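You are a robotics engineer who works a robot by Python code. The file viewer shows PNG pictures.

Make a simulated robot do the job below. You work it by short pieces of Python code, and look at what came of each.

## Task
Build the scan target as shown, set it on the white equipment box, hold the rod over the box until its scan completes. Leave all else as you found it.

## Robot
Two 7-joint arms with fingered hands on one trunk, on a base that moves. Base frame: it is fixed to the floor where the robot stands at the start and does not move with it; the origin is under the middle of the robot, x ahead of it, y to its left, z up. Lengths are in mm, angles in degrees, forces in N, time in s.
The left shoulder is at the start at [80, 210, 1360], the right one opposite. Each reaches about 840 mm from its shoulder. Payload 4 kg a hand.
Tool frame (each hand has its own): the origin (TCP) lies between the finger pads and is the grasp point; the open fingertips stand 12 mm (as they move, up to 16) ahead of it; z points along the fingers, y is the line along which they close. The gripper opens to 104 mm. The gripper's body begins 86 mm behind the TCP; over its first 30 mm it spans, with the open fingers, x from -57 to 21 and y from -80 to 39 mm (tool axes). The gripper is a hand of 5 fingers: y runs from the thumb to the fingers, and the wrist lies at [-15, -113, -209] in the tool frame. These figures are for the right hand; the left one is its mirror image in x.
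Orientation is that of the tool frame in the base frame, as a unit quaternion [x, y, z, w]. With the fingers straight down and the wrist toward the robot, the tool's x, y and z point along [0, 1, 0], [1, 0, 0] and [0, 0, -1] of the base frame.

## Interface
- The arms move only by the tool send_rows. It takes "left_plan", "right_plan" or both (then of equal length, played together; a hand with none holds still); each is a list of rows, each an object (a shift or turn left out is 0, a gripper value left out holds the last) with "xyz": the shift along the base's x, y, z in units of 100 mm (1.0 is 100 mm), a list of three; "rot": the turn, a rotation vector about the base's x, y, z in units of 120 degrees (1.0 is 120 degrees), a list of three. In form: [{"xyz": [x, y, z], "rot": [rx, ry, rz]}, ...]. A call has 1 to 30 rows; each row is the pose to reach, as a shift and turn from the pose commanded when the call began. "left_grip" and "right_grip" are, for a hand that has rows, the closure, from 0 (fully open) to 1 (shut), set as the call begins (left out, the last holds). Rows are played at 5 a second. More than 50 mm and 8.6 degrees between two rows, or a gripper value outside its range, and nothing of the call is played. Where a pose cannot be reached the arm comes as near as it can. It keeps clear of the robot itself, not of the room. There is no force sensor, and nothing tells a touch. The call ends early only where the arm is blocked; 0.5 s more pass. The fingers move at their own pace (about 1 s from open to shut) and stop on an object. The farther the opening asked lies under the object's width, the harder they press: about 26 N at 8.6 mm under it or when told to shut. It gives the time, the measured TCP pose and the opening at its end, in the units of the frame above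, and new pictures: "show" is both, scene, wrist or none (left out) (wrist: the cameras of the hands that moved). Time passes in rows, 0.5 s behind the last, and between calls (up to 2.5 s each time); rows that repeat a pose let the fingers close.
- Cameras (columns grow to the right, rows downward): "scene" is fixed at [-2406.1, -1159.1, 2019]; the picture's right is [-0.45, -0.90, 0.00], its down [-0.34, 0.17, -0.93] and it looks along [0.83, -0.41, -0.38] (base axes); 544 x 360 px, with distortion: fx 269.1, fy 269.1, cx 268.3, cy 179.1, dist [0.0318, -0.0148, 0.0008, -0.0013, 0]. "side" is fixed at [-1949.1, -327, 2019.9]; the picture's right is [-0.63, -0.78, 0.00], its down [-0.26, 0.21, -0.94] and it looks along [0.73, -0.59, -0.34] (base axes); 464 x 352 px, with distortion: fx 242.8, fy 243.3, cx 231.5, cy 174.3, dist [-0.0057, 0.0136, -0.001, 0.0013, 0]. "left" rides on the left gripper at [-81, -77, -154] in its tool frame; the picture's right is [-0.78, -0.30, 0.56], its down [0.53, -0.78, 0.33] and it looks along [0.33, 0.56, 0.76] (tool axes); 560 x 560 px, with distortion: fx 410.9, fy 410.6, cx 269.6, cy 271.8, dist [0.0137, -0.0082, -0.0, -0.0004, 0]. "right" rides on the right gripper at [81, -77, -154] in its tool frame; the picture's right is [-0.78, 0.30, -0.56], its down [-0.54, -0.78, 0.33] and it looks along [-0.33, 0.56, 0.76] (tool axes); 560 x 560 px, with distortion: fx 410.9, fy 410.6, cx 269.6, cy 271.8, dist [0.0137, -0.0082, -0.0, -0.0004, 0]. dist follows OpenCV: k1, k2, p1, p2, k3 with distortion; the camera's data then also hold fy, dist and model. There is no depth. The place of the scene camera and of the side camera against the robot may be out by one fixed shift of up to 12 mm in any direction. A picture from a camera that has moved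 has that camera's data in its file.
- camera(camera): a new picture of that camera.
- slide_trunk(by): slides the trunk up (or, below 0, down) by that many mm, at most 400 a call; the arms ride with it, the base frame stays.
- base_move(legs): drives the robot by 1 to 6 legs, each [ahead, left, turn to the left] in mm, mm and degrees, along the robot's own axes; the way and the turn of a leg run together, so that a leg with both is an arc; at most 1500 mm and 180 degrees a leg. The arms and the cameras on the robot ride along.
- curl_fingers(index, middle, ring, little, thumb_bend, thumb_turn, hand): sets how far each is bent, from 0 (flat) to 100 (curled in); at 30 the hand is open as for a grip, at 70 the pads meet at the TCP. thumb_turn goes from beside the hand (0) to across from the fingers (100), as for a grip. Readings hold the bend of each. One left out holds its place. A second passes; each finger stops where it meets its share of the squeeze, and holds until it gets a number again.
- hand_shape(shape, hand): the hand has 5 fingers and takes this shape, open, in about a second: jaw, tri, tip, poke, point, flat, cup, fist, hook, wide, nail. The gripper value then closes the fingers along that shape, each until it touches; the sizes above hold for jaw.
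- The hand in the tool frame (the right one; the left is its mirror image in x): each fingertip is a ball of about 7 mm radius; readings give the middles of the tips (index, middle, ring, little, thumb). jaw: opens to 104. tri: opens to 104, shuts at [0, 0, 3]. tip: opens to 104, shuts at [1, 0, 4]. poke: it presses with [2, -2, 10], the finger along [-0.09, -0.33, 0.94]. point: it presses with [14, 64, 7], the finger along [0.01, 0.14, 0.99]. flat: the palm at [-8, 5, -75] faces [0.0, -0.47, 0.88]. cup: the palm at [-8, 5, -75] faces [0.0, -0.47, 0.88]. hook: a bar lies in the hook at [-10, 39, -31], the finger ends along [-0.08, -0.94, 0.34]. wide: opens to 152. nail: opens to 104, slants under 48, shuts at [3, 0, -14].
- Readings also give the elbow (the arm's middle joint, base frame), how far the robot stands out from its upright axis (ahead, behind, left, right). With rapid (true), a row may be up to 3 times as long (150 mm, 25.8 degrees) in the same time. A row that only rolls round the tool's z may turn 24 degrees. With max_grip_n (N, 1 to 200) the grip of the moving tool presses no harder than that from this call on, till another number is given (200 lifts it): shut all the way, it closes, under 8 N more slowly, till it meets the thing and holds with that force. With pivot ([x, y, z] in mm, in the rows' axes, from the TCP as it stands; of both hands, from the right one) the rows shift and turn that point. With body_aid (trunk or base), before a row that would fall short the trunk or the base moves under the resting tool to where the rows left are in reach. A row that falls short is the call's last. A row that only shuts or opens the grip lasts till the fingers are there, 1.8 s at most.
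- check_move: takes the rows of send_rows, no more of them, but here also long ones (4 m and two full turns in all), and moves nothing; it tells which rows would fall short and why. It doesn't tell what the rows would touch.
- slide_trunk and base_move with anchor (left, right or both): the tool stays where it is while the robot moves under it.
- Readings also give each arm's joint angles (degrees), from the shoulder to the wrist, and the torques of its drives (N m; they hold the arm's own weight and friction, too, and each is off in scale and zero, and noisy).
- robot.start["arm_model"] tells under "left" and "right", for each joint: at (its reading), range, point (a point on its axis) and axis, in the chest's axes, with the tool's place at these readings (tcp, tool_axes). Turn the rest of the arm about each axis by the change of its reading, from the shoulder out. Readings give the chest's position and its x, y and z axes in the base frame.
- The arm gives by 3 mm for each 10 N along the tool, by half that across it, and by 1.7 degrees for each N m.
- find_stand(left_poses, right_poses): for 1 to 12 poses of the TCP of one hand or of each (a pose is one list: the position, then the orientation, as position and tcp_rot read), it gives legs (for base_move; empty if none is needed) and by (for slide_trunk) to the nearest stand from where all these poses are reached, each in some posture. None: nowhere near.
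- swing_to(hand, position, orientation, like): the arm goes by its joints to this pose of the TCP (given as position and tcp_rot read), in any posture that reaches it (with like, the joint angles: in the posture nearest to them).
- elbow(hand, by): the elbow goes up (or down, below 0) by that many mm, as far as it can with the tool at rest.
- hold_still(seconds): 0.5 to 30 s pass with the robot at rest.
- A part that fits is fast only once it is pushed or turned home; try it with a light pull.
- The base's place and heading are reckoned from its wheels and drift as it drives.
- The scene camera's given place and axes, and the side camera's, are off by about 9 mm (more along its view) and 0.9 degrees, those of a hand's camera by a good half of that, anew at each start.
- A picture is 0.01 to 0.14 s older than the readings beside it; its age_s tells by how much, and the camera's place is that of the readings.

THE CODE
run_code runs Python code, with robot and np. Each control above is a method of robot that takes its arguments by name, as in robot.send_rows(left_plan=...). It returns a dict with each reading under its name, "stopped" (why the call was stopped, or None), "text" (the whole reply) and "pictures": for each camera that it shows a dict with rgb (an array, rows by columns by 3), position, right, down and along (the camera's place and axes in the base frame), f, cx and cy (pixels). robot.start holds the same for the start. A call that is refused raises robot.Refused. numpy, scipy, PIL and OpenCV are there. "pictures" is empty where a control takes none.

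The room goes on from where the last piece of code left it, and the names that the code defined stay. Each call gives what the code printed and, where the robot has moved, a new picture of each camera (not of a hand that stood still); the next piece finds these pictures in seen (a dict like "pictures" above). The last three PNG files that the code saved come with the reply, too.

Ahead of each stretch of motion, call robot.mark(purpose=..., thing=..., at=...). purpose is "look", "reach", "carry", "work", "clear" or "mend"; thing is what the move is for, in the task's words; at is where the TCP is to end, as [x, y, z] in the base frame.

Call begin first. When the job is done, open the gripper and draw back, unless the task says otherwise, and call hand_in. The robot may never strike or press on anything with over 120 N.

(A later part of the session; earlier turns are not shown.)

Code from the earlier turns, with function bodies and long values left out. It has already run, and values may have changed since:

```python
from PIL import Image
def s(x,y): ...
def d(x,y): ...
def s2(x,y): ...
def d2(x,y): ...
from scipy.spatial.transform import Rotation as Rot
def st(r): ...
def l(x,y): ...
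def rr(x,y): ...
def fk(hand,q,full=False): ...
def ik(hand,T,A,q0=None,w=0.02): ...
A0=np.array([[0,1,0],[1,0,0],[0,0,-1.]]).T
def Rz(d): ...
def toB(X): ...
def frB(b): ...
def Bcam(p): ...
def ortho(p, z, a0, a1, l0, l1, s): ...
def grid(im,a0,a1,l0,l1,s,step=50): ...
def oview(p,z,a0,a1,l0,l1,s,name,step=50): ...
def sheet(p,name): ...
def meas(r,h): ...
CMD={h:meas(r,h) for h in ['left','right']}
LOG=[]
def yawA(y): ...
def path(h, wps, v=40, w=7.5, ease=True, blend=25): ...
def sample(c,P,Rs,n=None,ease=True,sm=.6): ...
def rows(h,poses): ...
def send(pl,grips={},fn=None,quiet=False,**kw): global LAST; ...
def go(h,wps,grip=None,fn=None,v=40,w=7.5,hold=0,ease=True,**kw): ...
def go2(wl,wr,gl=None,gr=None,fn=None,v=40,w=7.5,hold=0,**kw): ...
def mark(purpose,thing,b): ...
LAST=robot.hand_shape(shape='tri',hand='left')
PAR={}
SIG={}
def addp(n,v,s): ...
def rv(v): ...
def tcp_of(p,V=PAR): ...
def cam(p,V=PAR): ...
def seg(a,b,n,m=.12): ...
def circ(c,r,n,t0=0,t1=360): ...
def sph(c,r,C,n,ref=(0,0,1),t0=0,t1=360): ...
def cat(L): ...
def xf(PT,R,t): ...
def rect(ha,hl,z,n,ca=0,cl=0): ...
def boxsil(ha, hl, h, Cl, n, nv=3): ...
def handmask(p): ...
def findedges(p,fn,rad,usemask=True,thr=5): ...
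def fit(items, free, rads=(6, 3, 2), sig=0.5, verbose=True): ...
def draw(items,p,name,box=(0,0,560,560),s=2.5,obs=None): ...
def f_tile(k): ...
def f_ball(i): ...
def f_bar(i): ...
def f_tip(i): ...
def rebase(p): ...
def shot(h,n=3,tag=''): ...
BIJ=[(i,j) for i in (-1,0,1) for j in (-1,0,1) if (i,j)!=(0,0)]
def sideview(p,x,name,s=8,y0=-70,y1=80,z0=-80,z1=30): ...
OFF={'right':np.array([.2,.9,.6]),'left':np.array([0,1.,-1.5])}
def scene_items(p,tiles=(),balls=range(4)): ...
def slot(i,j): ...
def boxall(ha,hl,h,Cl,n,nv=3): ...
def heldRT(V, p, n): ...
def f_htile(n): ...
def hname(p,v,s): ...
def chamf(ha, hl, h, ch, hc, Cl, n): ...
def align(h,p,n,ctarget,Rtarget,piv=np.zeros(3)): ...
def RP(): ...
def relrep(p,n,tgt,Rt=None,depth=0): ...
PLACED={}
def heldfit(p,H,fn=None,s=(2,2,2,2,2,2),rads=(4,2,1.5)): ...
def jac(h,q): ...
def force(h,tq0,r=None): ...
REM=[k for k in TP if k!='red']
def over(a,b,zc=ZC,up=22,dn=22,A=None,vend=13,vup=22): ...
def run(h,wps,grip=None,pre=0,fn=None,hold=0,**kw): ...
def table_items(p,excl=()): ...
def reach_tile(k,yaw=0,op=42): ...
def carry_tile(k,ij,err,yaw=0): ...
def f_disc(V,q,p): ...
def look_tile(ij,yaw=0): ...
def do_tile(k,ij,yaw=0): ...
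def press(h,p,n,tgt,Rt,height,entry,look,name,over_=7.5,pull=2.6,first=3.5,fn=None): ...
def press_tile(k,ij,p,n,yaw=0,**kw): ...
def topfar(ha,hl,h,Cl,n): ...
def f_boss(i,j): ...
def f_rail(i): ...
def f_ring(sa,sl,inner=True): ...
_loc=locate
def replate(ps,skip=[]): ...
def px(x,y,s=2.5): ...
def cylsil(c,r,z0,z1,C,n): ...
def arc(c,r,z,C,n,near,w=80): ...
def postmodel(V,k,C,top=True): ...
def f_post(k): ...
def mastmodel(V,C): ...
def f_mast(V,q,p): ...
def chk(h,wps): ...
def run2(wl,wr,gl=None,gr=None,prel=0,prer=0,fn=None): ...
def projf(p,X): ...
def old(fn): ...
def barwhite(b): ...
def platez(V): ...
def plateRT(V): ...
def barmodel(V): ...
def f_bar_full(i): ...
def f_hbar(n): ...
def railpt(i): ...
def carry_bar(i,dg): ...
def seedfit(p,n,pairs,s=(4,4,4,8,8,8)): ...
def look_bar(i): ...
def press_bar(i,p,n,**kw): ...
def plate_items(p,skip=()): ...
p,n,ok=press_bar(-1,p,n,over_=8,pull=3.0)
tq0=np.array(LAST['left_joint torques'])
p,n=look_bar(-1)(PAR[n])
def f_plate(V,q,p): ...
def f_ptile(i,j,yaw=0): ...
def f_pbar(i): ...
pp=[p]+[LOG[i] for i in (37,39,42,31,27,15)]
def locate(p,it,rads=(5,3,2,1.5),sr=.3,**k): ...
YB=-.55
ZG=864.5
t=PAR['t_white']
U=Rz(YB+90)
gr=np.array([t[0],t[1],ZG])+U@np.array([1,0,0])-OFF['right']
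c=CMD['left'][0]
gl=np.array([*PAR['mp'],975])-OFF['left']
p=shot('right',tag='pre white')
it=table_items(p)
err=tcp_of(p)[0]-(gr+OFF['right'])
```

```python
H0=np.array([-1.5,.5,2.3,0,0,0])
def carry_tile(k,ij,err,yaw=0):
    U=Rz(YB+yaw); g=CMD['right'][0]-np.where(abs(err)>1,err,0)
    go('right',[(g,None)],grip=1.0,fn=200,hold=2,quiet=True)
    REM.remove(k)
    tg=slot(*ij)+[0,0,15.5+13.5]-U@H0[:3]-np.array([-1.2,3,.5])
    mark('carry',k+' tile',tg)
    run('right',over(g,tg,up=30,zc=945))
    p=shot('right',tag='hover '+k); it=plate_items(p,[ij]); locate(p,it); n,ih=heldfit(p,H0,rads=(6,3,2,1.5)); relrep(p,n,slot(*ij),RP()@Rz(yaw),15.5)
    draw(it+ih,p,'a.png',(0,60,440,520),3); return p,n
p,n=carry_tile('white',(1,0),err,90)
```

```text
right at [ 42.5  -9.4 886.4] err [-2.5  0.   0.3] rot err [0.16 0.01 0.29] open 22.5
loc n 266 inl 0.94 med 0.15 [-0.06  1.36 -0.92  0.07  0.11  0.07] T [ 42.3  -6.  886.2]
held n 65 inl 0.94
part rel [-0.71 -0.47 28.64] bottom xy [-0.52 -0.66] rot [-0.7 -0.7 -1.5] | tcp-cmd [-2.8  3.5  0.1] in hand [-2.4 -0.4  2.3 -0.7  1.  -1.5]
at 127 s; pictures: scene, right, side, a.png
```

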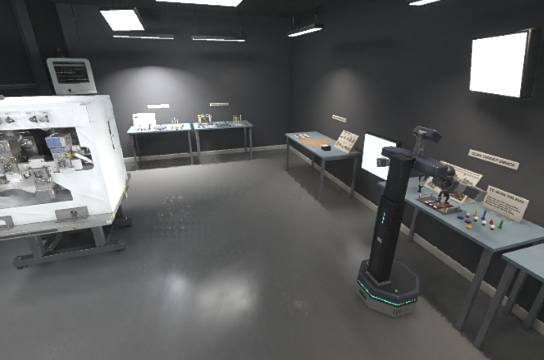

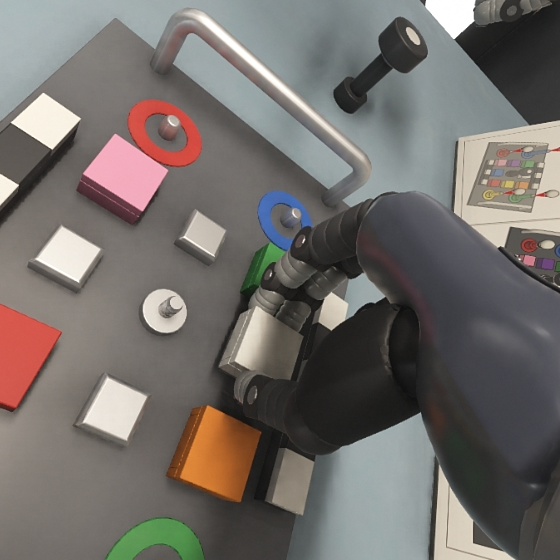

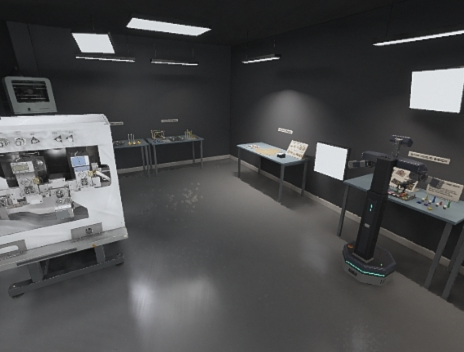

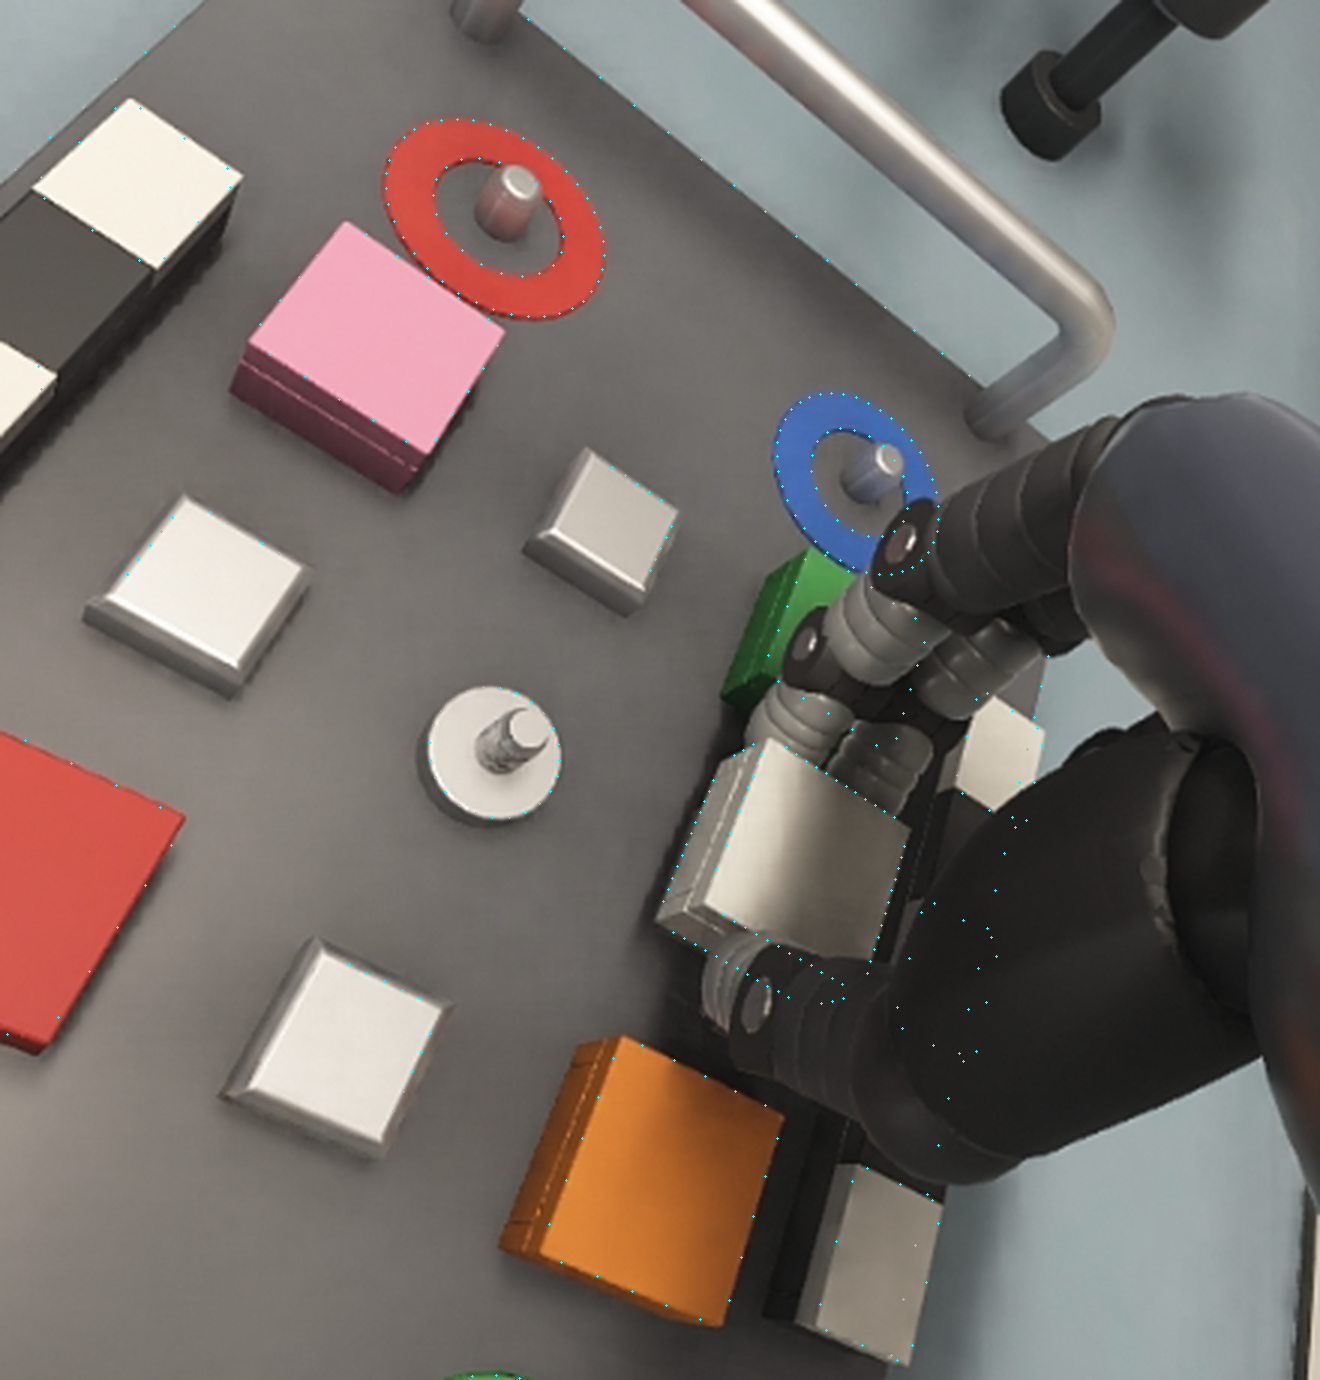

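```python
def press(h,p,n,tgt,Rt,height,entry,look,name,over_=7.5,pull=2.7,first=3.5,fn=None):
    tq0=np.array(LAST[h+'_joint torques'])
    pos,A=align(h,p,n,tgt+[0,0,height],Rt); mark('work',name,pos)
    go(h,[(pos+[0,0,entry],A,3.5),(pos+[0,0,first],None,3.5)],quiet=True); print('F',force(h,tq0))
    off0=(tcp_of(p)[0]-p['cmd'])[2]
    p,n=look(PAR[n]); R,c=heldRT(PAR,p,n); dz=(c-tgt)[2]-height
    if dz>first+2.5: print('NOT ENTERED',dz); return p,n,False
    off=(min((tcp_of(p)[0]-p['cmd'])[2],off0+1)+off0)/2
    neutral=np.r_[CMD[h][0][:2],tcp_of(p)[0][2]-dz-off]
    go(h,[(neutral-[0,0,over_],None,3)],quiet=True); print('F press',force(h,tq0))
    p,n=look(PAR[n]); z1=heldRT(PAR,p,n)[1][2]; T1=tcp_of(p)[0][2]
    if z1-tgt[2]-height>1.6: print('NOT HOME'); return p,n,False
    go(h,[((*neutral[:2],T1-off+pull),None,4)],quiet=True); print('F pull',force(h,tq0))
    p,n=look(PAR[n]); R,c=heldRT(PAR,p,n); dz=(c-tgt)[2]-height; hr=tcp_of(p)[0][2]-T1
    print('dz after pull',round(dz,2),'rise',round(c[2]-z1,2),'hand rise',round(hr,2),'of',pull); return p,n,dz<1.2 and c[2]-z1<.8 and hr<pull-1.2
p,n,ok=press_tile('white',(1,0),p,n,90); print(ok)
```

```text
F [ 1.4  1.  -0.8]
loc n 253 inl 0.94 med 0.16 [-0.04  2.45 -0.15  0.04  0.1   0.04] T [ 43.7  -5.4 877. ]
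held n 64 inl 0.95
part rel [ 0.76  0.09 19.44] bottom xy [0.44 0.08] rot [-0.1  1.2 -0.1] | tcp-cmd [-2.   3.6  1. ] in hand [-2.5 -0.4  2.3  0.3  1.  -1.5]
F press [  2.1   1.9 -16.5]
loc n 250 inl 0.94 med 0.16 [-0.66  0.38  0.48 -0.02 -0.04  0.01] T [ 44.4  -5.  875.5]
held n 66 inl 0.97
part rel [ 1.16 -0.17 17.81] bottom xy [0.36 0.32] rot [ 1.8  3.  -0.4] | tcp-cmd [-1.3  3.9 10.9] in hand [-3.  -0.1  2.3  2.6  0.5 -1.5]
NOT HOME
False
at 129 s; pictures: scene, right, side, b.png
```

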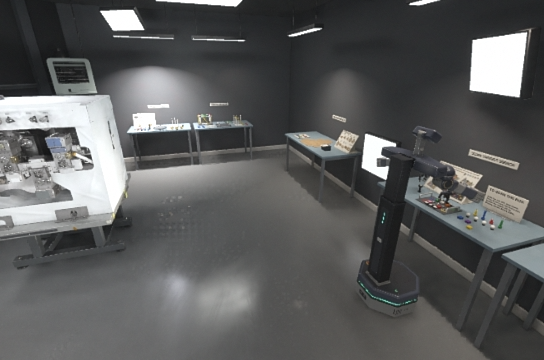

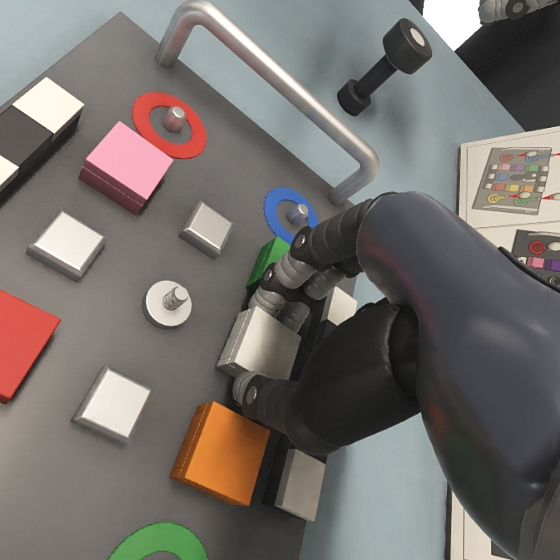

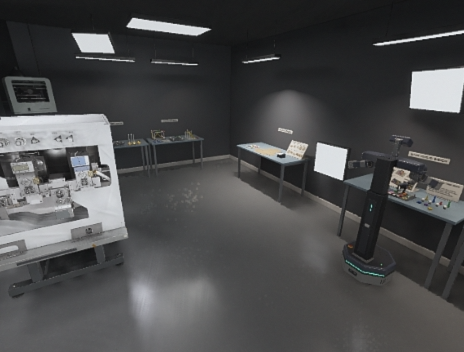

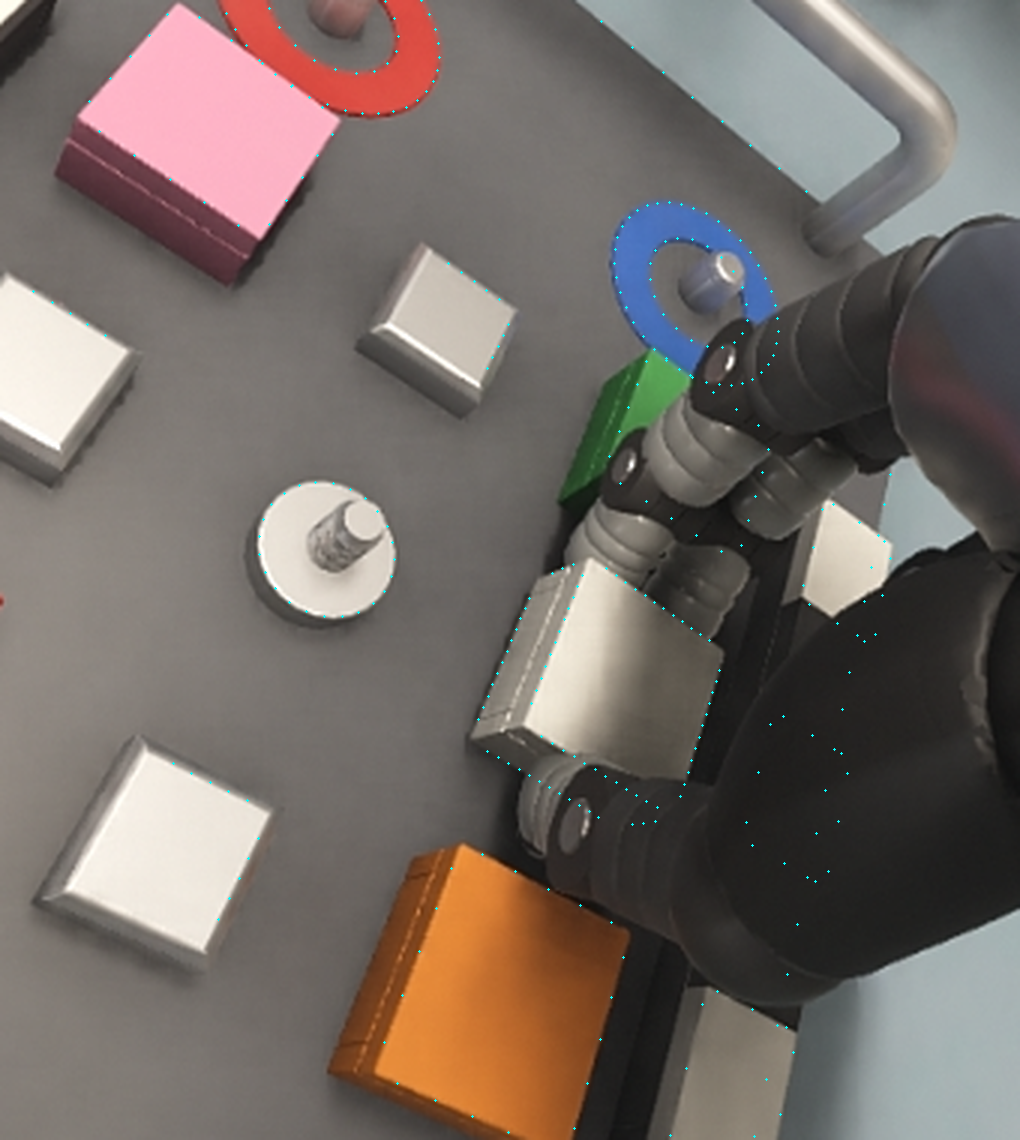

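```python
def top_press(k,ij,yaw,off,dz=7.5):
    s_=slot(*ij); U=Rz(YB+yaw); c=CMD['right'][0]; xy=s_[:2]+(U@np.array([.8,.5,0]))[:2]-off[:2]; zf=s_[2]+15.1+10.5-off[2]
    mark('work',k+' tile',(*xy,zf))
    run('right',[((c[0],c[1],zf+2),None,9),((*xy,zf+8),U@A0,6)],grip=1-35/104,pre=1)
    p=shot('right',2); locate(p,plate_items(p,[ij])); n=freetile(p,ij,yaw); tq0=np.array(LAST['right_joint torques'])
    run('right',[((*xy,zf+2),None,4),((*xy,zf-dz),None,3)],grip=1.0,pre=3); print('F',force('right',tq0),LAST['right_fingertips'])
    p=shot('right',2); it=plate_items(p,[ij]); locate(p,it); n=freetile(p,ij,yaw); print(tcp_of(p)[0]-p['cmd'])
    draw(it+[(p,f_htile(n))],p,'b.png',(100,200,400,500),4); return p,n
def freetile(p,ij,yaw,z=15.6):
    T,A=tcp_of(p); U=A@A0.T; H=np.r_[U.T@(slot(*ij)+[0,0,z]-T),Rot.from_matrix(U.T@RP()@Rz(yaw)).as_rotvec(degrees=True)]
    n,ih=heldfit(p,H,s=(.6,.6,2,1.5,1.5,2),rads=(4,3,2,1.5)); relrep(p,n,slot(*ij),RP()@Rz(yaw),15.5); return n
p,n=top_press('white',(1,0),90,np.array([-2.2,3.5,.5]))
```

```text
right at [ 44.4  -8.5 894.1] err [-0.7  2.2  1.1] rot err [ 0.18 -0.15  0.04] open 37.1
loc n 273 inl 0.9 med 0.17 [-0.11  1.39 -0.24  0.09 -0.02  0.01] T [ 44.1  -6.7 894.1]
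held n 73 inl 0.93
part rel [ 0.04  0.09 16.17] bottom xy [0.2  0.05] rot [-0.1 -0.6 -1.5] | tcp-cmd [-1.   3.9  1.1] in hand [ -1.2   0.7 -18.1  -0.4   0.4  -1.2]
right at [ 44.4  -8.  885.3] err [-0.7  2.7  7.8] rot err [ 0.76 -0.34 -0.21] open 0.0
F [ -2.   -1.1 -14.9] [[7.6, 1.1, 3.1], [-9.4, 0.6, 3.0], [-25.4, -5.2, -65.2], [-36.7, -5.2, -70.7], [0.2, -0.7, 1.5]]
loc n 264 inl 0.87 med 0.17 [-0.2   0.77 -0.93  0.02  0.05 -0.04] T [ 44.9  -5.5 885.7]
held n 71 inl 0.94
part rel [ 0.12  0.08 14.7 ] bottom xy [0.27 0.1 ] rot [ 0.1 -0.6 -1.4] | tcp-cmd [-0.2  5.1  8.2] in hand [ -2.5   1.4 -11.1  -0.3   0.7  -0.9]
[-0.2   5.13  8.25]
at 135 s; pictures: scene, right, side, b.png
```

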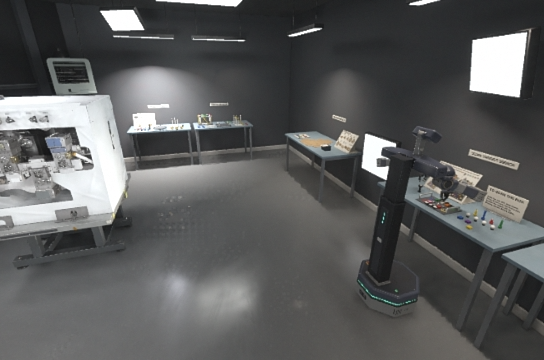

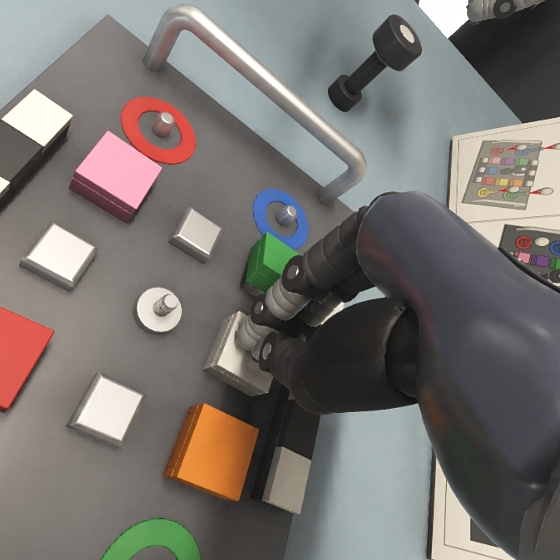

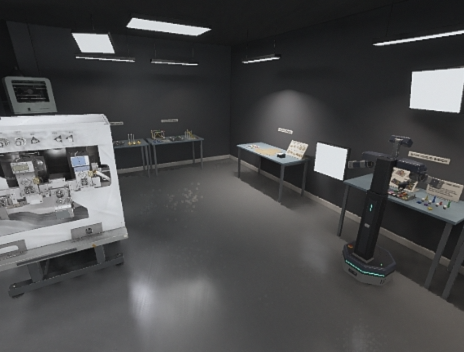

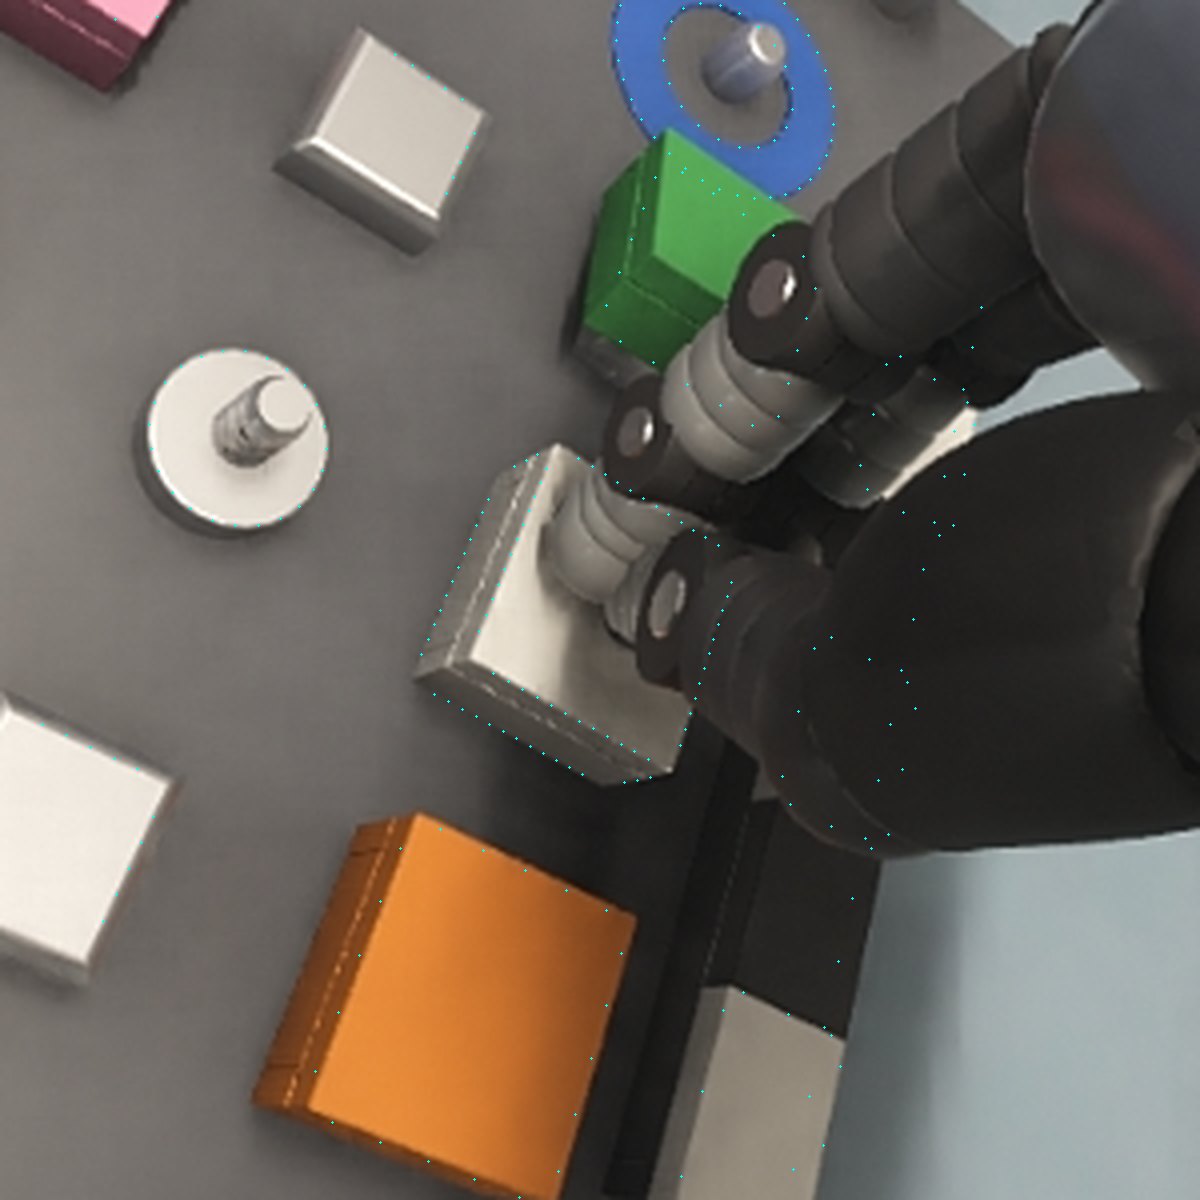

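```python
ims=[np.array(Image.fromarray(q_['rgb']).crop((190,190,350,400)).resize((560,735),Image.LANCZOS)) for q_ in LOG[-4:]]
Image.fromarray(np.vstack([np.hstack(ims[:2]),np.hstack(ims[2:])])).save('a.png')
q_=LOG[-2]; draw(plate_items(q_),q_,'b.png',(130,170,380,520),4)
```

```text
at 135 s; pictures: a.png, b.png
```

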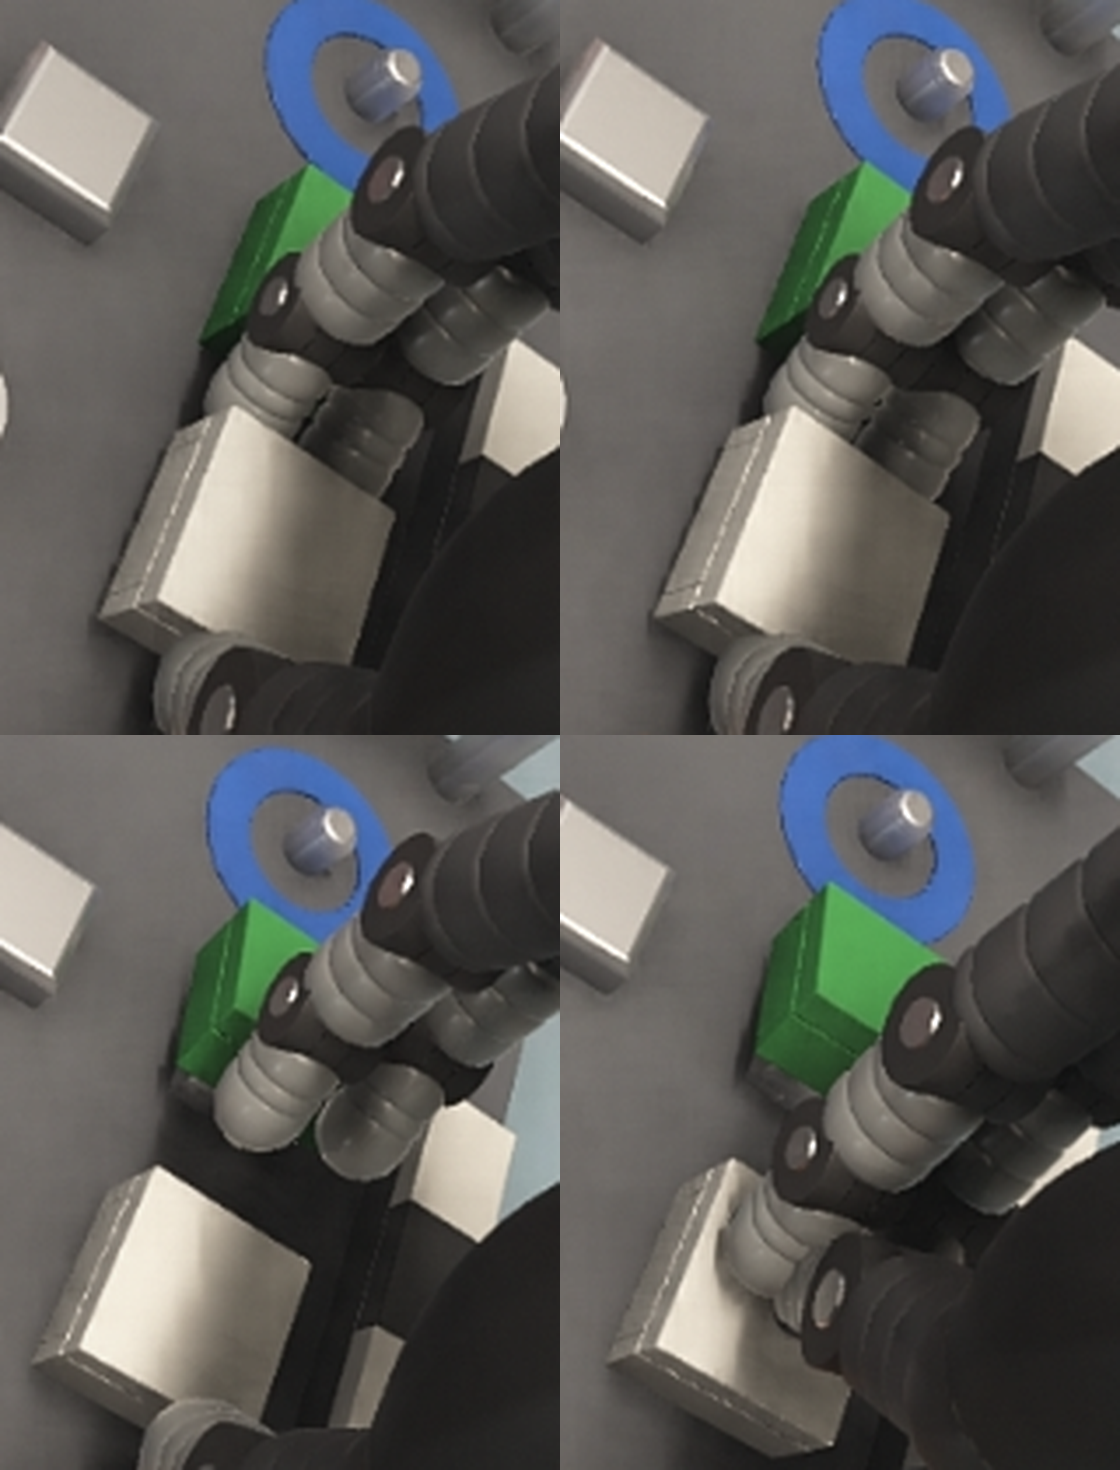

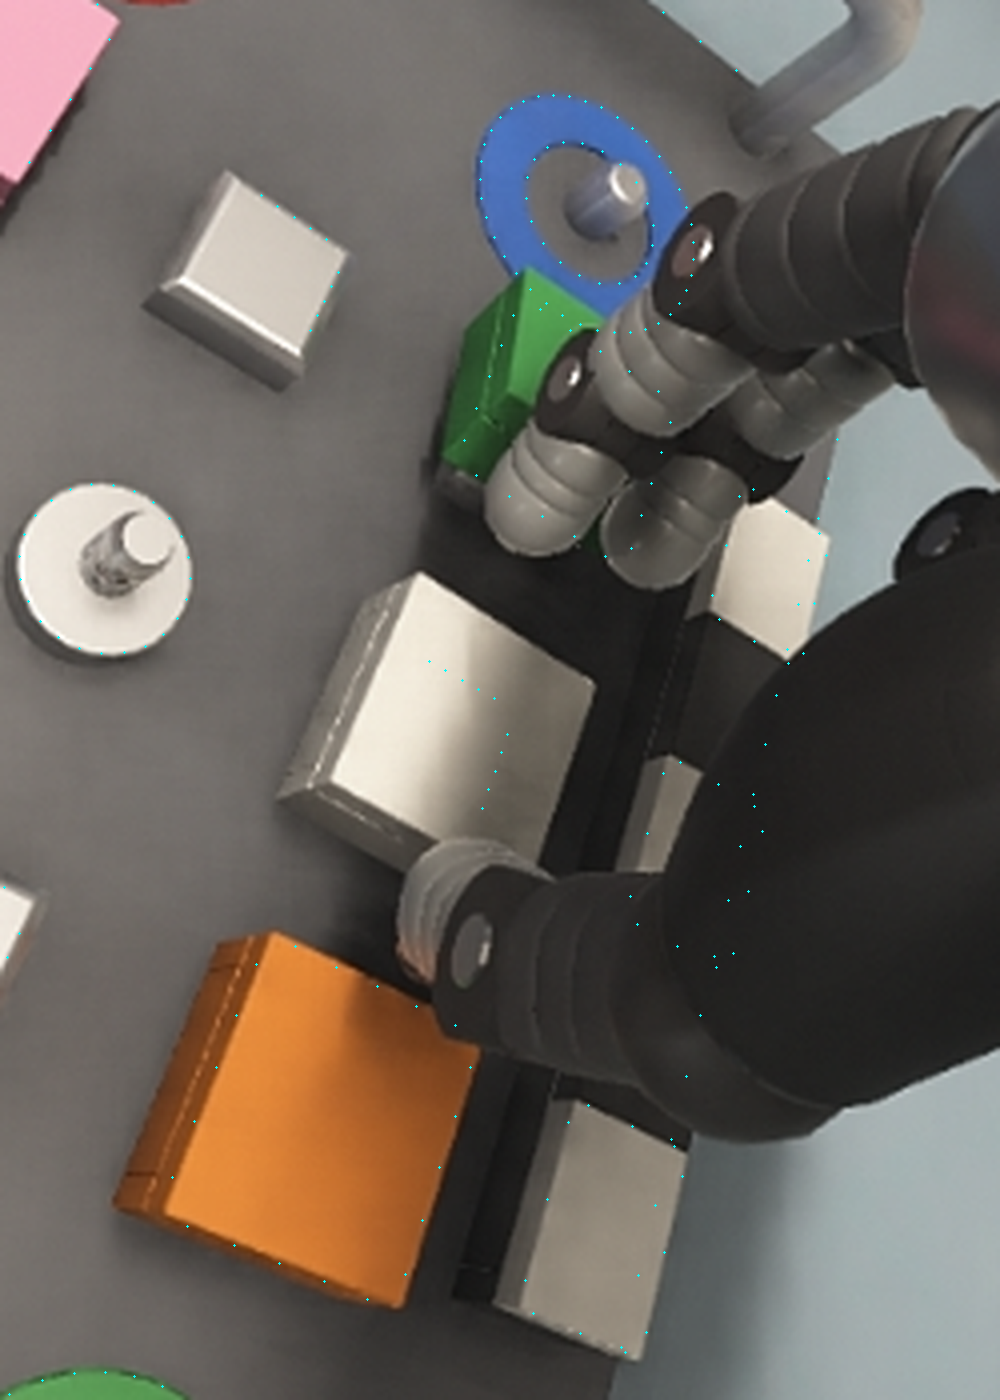

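```python
PLACED[(1,0)]='white'; del PLACED[(1,1)]
def worldseed(p,pairs,c0,R0,s=(5,5,5,20,20,10)):
    n='h%d'%p['id']; T,A=tcp_of(p); U=A@A0.T; addp(n,np.r_[U.T@(c0-T),Rot.from_matrix(U.T@R0).as_rotvec(degrees=True)],1)
    return n,seedfit(p,n,pairs,s)
p=LOG[-1]; locate(p,plate_items(p,[(1,1)]))
f4=lambda x,y:(100+(x+.5)/4-.5,200+(y+.5)/4-.5)
# tile frame turned 90: +x = bench left, +y = bench near
n,H=worldseed(p,[((15,15,0),f4(667,130)),((-15,15,0),f4(653,252)),((-15,15,-15.5),f4(585,322)),((15,15,-15.5),f4(603,205))],slot(1,1)+[0,0,20],RP()@Rz(90))
n,ih=heldfit(p,H,s=(3,3,3,5,5,5),rads=(2,1.5,1.5)); relrep(p,n,slot(1,1),RP()@Rz(90),15.5)
draw(ih,p,'a.png',(220,210,330,320),10)
freetile(p,(1,-1),90); freetile(p,(-1,1),90)
```

```text
loc n 270 inl 0.87 med 0.17 [-0.19  0.76 -0.93  0.02  0.06 -0.04] T [ 44.9  -5.5 885.7]
seed [51.5  2.6 -5.8 -1.3 23.8 -0.2] 1.0
held n 72 inl 0.78
part rel [-0.96  6.31 20.56] bottom xy [-0.8   0.97] rot [-20.2  -0.5   0.8] | tcp-cmd [-0.2  5.1  8.2] in hand [51.8  3.  -6.  -0.4 21.   1.3]
held n 78 inl 1.0
part rel [-0.15  0.28 16.59] bottom xy [-0.17  0.26] rot [-0.1  0.1  0.2] | tcp-cmd [-0.2  5.1  8.2] in hand [-50.3   1.2  -8.5   0.3   0.9   0.8]
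held n 66 inl 0.98
part rel [ 0.05 -0.2  15.34] bottom xy [ 0.02 -0.19] rot [0.  0.1 0.7] | tcp-cmd [-0.2  5.1  8.2] in hand [ 44.3  97.9 -10.7   0.4   0.8   1.2]
at 135 s; pictures: a.png
```

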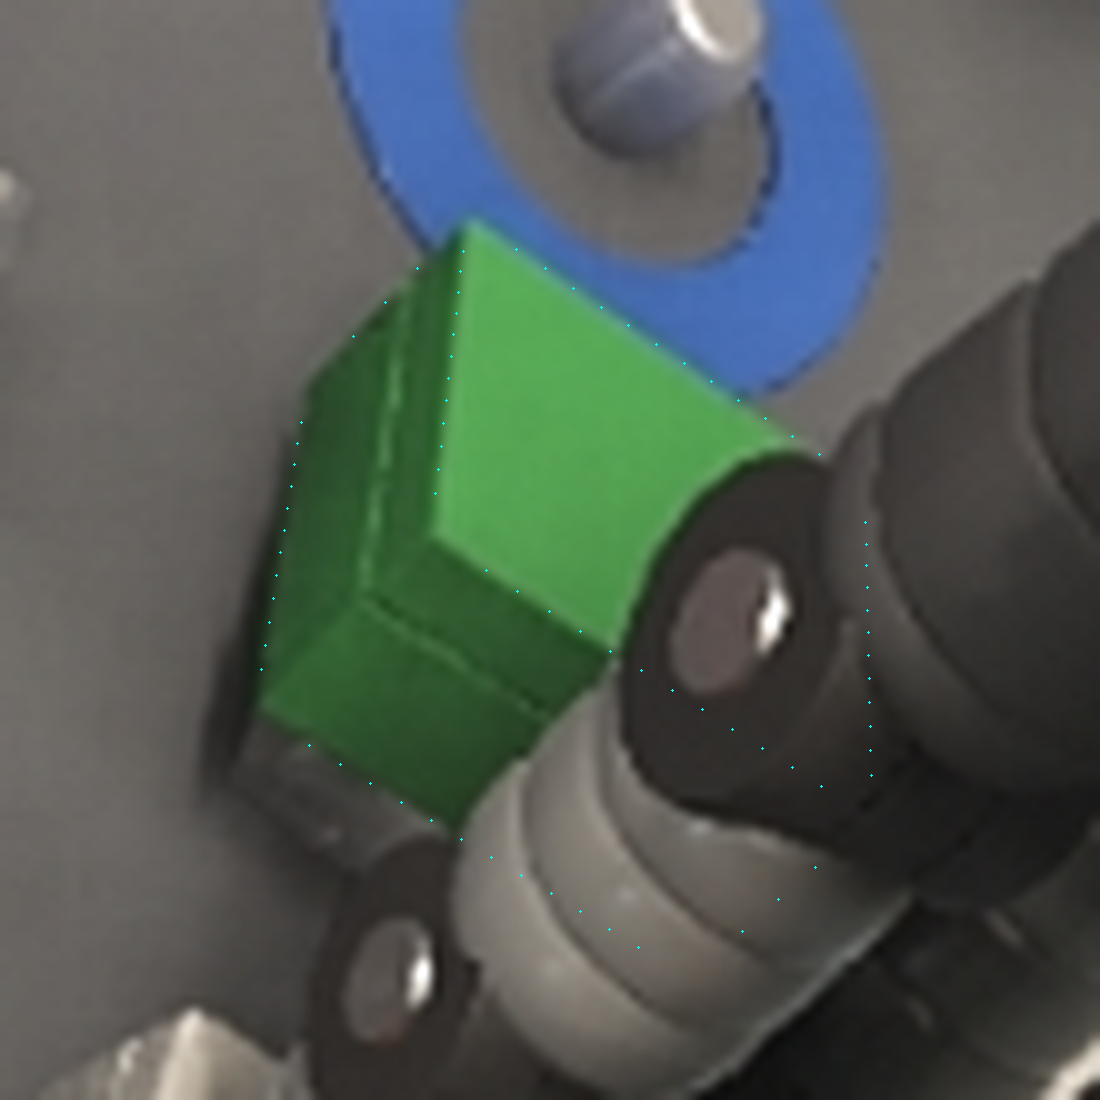

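```python
for q_ in LOG[-5:-1]: freetile(q_,(1,-1),90)
OFT=np.array([-1.2,4,.8]); U90=Rz(YB+90)
def tipcmd(X): return np.array(X)+[0,0,10.6]-U90@np.array([1,-1,0])-OFT
s_=slot(1,1); c=CMD['right'][0]
a1=tipcmd(s_+[0,3,22]); a2=tipcmd(s_+[0,-3,16.0])
mark('mend','green tile',a2); tq0=None
run('right',[((c[0],c[1],a1[2]+4),None,12),(a1+[0,-6,9],None,20),(a1+[0,0,2],None,6),(a2,None,2.5)])
p=shot('right'); it=plate_items(p,[(1,1)]); locate(p,it); n=freetile(p,(1,1),90,16); freetile(p,(1,0),90); freetile(p,(1,-1),90); print(tcp_of(p)[0]-p['cmd'])
draw(it,p,'a.png',(100,200,400,560),3.6)
```

```text
held n 78 inl 1.0
part rel [-0.08 -0.04 15.34] bottom xy [-0.08 -0.05] rot [-0.  -0.   0.1] | tcp-cmd [-2.8  3.5  0.1] in hand [-50.1  -1.1 -10.7  -0.    0.4   0.2]
held n 78 inl 0.99
part rel [-0.13 -0.08 15.41] bottom xy [-0.15 -0.1 ] rot [-0.1  0.1  0.1] | tcp-cmd [-2.   3.6  1. ] in hand [-50.7   1.6  -0.9  -0.7   1.   -1.2]
held n 78 inl 0.99
part rel [-0.12 -0.08 15.41] bottom xy [-0.12 -0.1 ] rot [-0.1 -0.   0.1] | tcp-cmd [-1.3  3.9 10.9] in hand [-50.9   2.1   1.8  -0.4   2.3  -1. ]
held n 76 inl 0.99
part rel [-0.13  0.24 16.53] bottom xy [-0.12  0.25] rot [ 0.  -0.   0.2] | tcp-cmd [-1.   3.9  1.1] in hand [-49.1   0.6 -17.5   0.1   0.3   0.6]
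right at [ 41.9  33.5 885.9] err [-1.8  1.4  0.2] rot err [ 0.09 -0.07  0.04] open 0.0
loc n 204 inl 0.95 med 0.16 [ 0.01  0.75 -0.18 -0.04 -0.11 -0.03] T [ 42.   35.2 886.9]
held n 62 inl 0.85
part rel [-0.28 -0.4  15.64] bottom xy [ 0.19 -0.25] rot [ 0.5 -1.7  0.4] | tcp-cmd [-1.7  3.2  1.2] in hand [  4.4  -1.2 -11.4  -1.7  -0.4   0.7]
held n 77 inl 0.99
part rel [ 0.01 -0.02 15.14] bottom xy [ 0.2  -0.05] rot [-0.1 -0.7 -1.7] | tcp-cmd [-1.7  3.2  1.2] in hand [-43.2  -1.8 -11.8  -0.7   0.2  -1.3]
held n 31 inl 1.0
part rel [-0.16  0.37 16.51] bottom xy [-0.18  0.46] rot [0.4 0.1 0.3] | tcp-cmd [-1.7  3.2  1.2] in hand [-90.8  -1.9 -10.3   0.1  -0.2   0.6]
[-1.75  3.15  1.23]
at 137 s; pictures: scene, right, side, a.png
```

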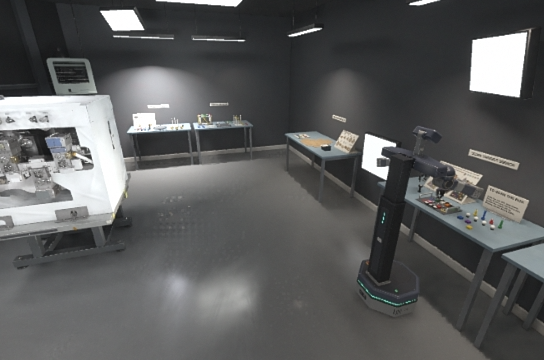

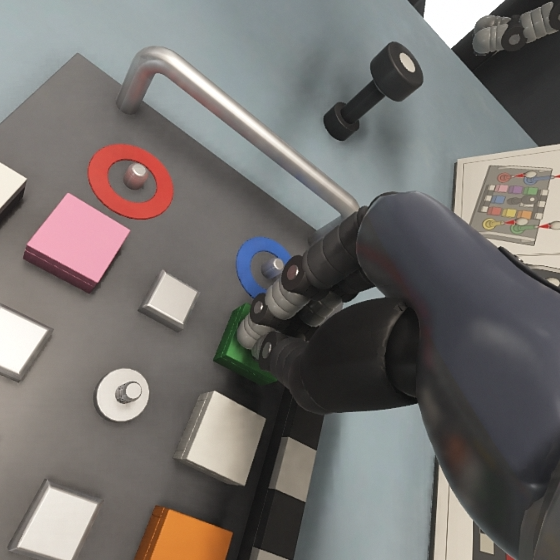

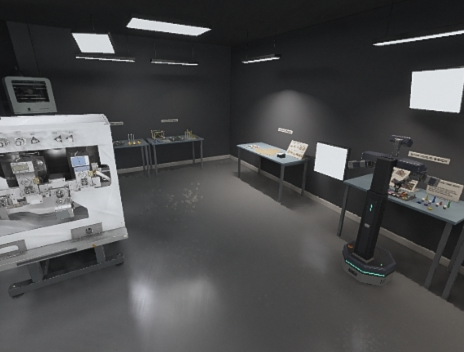

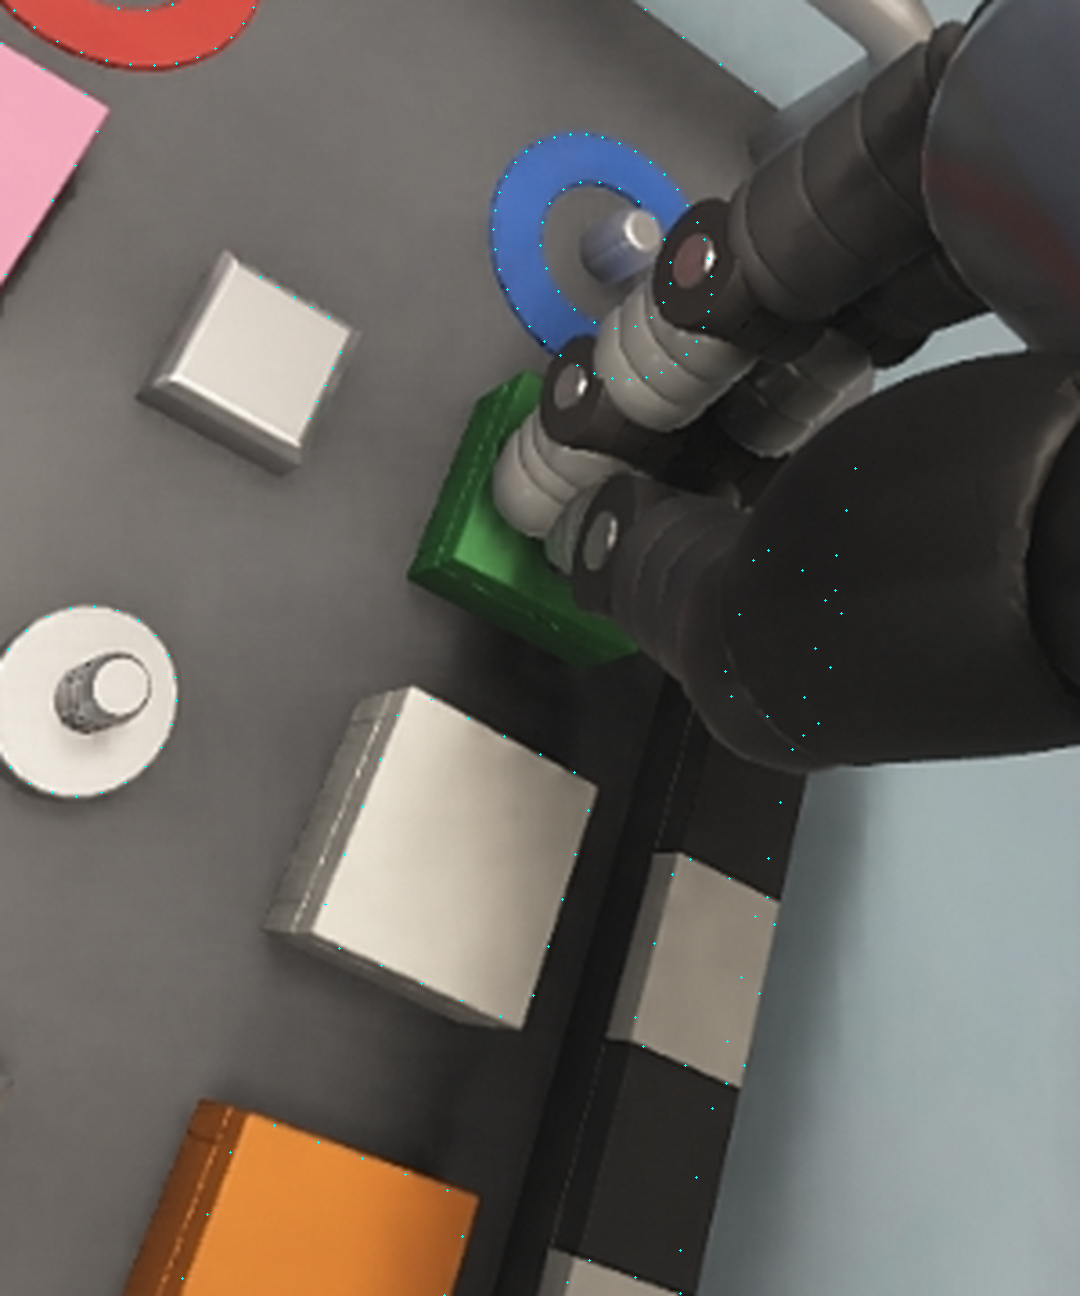

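```python
OFT=np.array([-1.5,3.4,.8])
def heights(p,ijs,yaw=90):
    for ij in ijs:
        print(ij,end=' '); freetile(p,ij,yaw)
a1=tipcmd(slot(1,1)+[0,0,15.1]); tq0=np.array(LAST['right_joint torques'])
mark('mend','green tile',a1)
run('right',[(a1+[0,0,3],None,4),(a1-[0,0,7.5],None,3)]); print(force('right',tq0))
a2=tipcmd(slot(1,-1)+[0,0,15.1]); mark('mend','orange tile',a2)
run('right',[(a1+[0,0,10],None,10),(a1+[0,-15,15],None,25),(a2+[0,15,14],None,30),(a2+[0,0,5],None,12)])
p=shot('right'); it=plate_items(p,[(1,1),(1,-1)]); locate(p,it); heights(p,[(1,1),(1,0),(1,-1),(-1,-1),(-1,1)])
run('right',[(a2-[0,0,7.5],None,3)]); print(force('right',tq0))
p=shot('right'); it=plate_items(p,[(1,1),(1,-1)]); locate(p,it); heights(p,[(1,-1)])
draw(it,p,'a.png')
```

```text
right at [ 43.5  38.7 885.9] err [-0.5  3.1  8.6] rot err [0.47 0.2  0.04] open 0.0
[  2.1   2.7 -12.5]
right at [ 41.4 -59.6 890.9] err [-2.2  0.7  1.1] rot err [0.16 0.01 0.13] open 0.0
loc n 359 inl 0.91 med 0.17 [-0.43  1.82 -0.52  0.03  0.06 -0.01] T [ 42.2 -57.8 890.3]
(1, 1) held n 78 inl 1.0
part rel [-0.09  0.04 15.1 ] bottom xy [-0.11  0.02] rot [-0.   0.1  0.1] | tcp-cmd [-1.4  2.6  0.5] in hand [ 97.8  -0.3 -15.5   0.    0.1   0.5]
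(1, 0) held n 69 inl 0.87
part rel [ 0.03  0.28 14.95] bottom xy [0.24 0.31] rot [ 0.1 -0.8 -1. ] | tcp-cmd [-1.4  2.6  0.5] in hand [ 50.1  -0.7 -15.5  -0.8  -0.   -0.7]
(1, -1) held n 70 inl 0.8
part rel [-0.21  0.31 16.44] bottom xy [-0.08  0.09] rot [-0.8 -0.5  0.4] | tcp-cmd [-1.4  2.6  0.5] in hand [  2.1  -0.7 -14.   -0.5   0.9   0.7]
(-1, -1) held n 66 inl 0.98
part rel [-0.08 -0.07 15.32] bottom xy [ 0.14 -0.19] rot [-0.5 -0.8  1.8] | tcp-cmd [-1.4  2.6  0.5] in hand [  1.2  95.2 -15.1  -0.8   0.6   2.1]
(-1, 1) held n 66 inl 1.0
part rel [-0.04 -0.27 15.37] bottom xy [-0.07 -0.25] rot [0.1 0.1 0.6] | tcp-cmd [-1.4  2.6  0.5] in hand [ 97.   95.7 -15.2   0.1   0.    0.9]
right at [ 42.6 -57.  886.6] err [-1.1  3.4  9.3] rot err [ 0.41 -0.05  0.04] open 0.0
[  2.5   3.  -14.6]
loc n 351 inl 0.92 med 0.18 [ 0.34  1.11 -0.    0.    0.02 -0.06] T [ 41.8 -56.2 885.6]
(1, -1) held n 66 inl 0.92
part rel [ 0.02 -0.35 15.44] bottom xy [-0.24 -0.13] rot [0.8 0.9 0.1] | tcp-cmd [-1.8  4.1  8.3] in hand [ -0.2  -1.4 -10.3   0.9  -0.4   0.5]
at 142 s; pictures: scene, right, side, a.png
```

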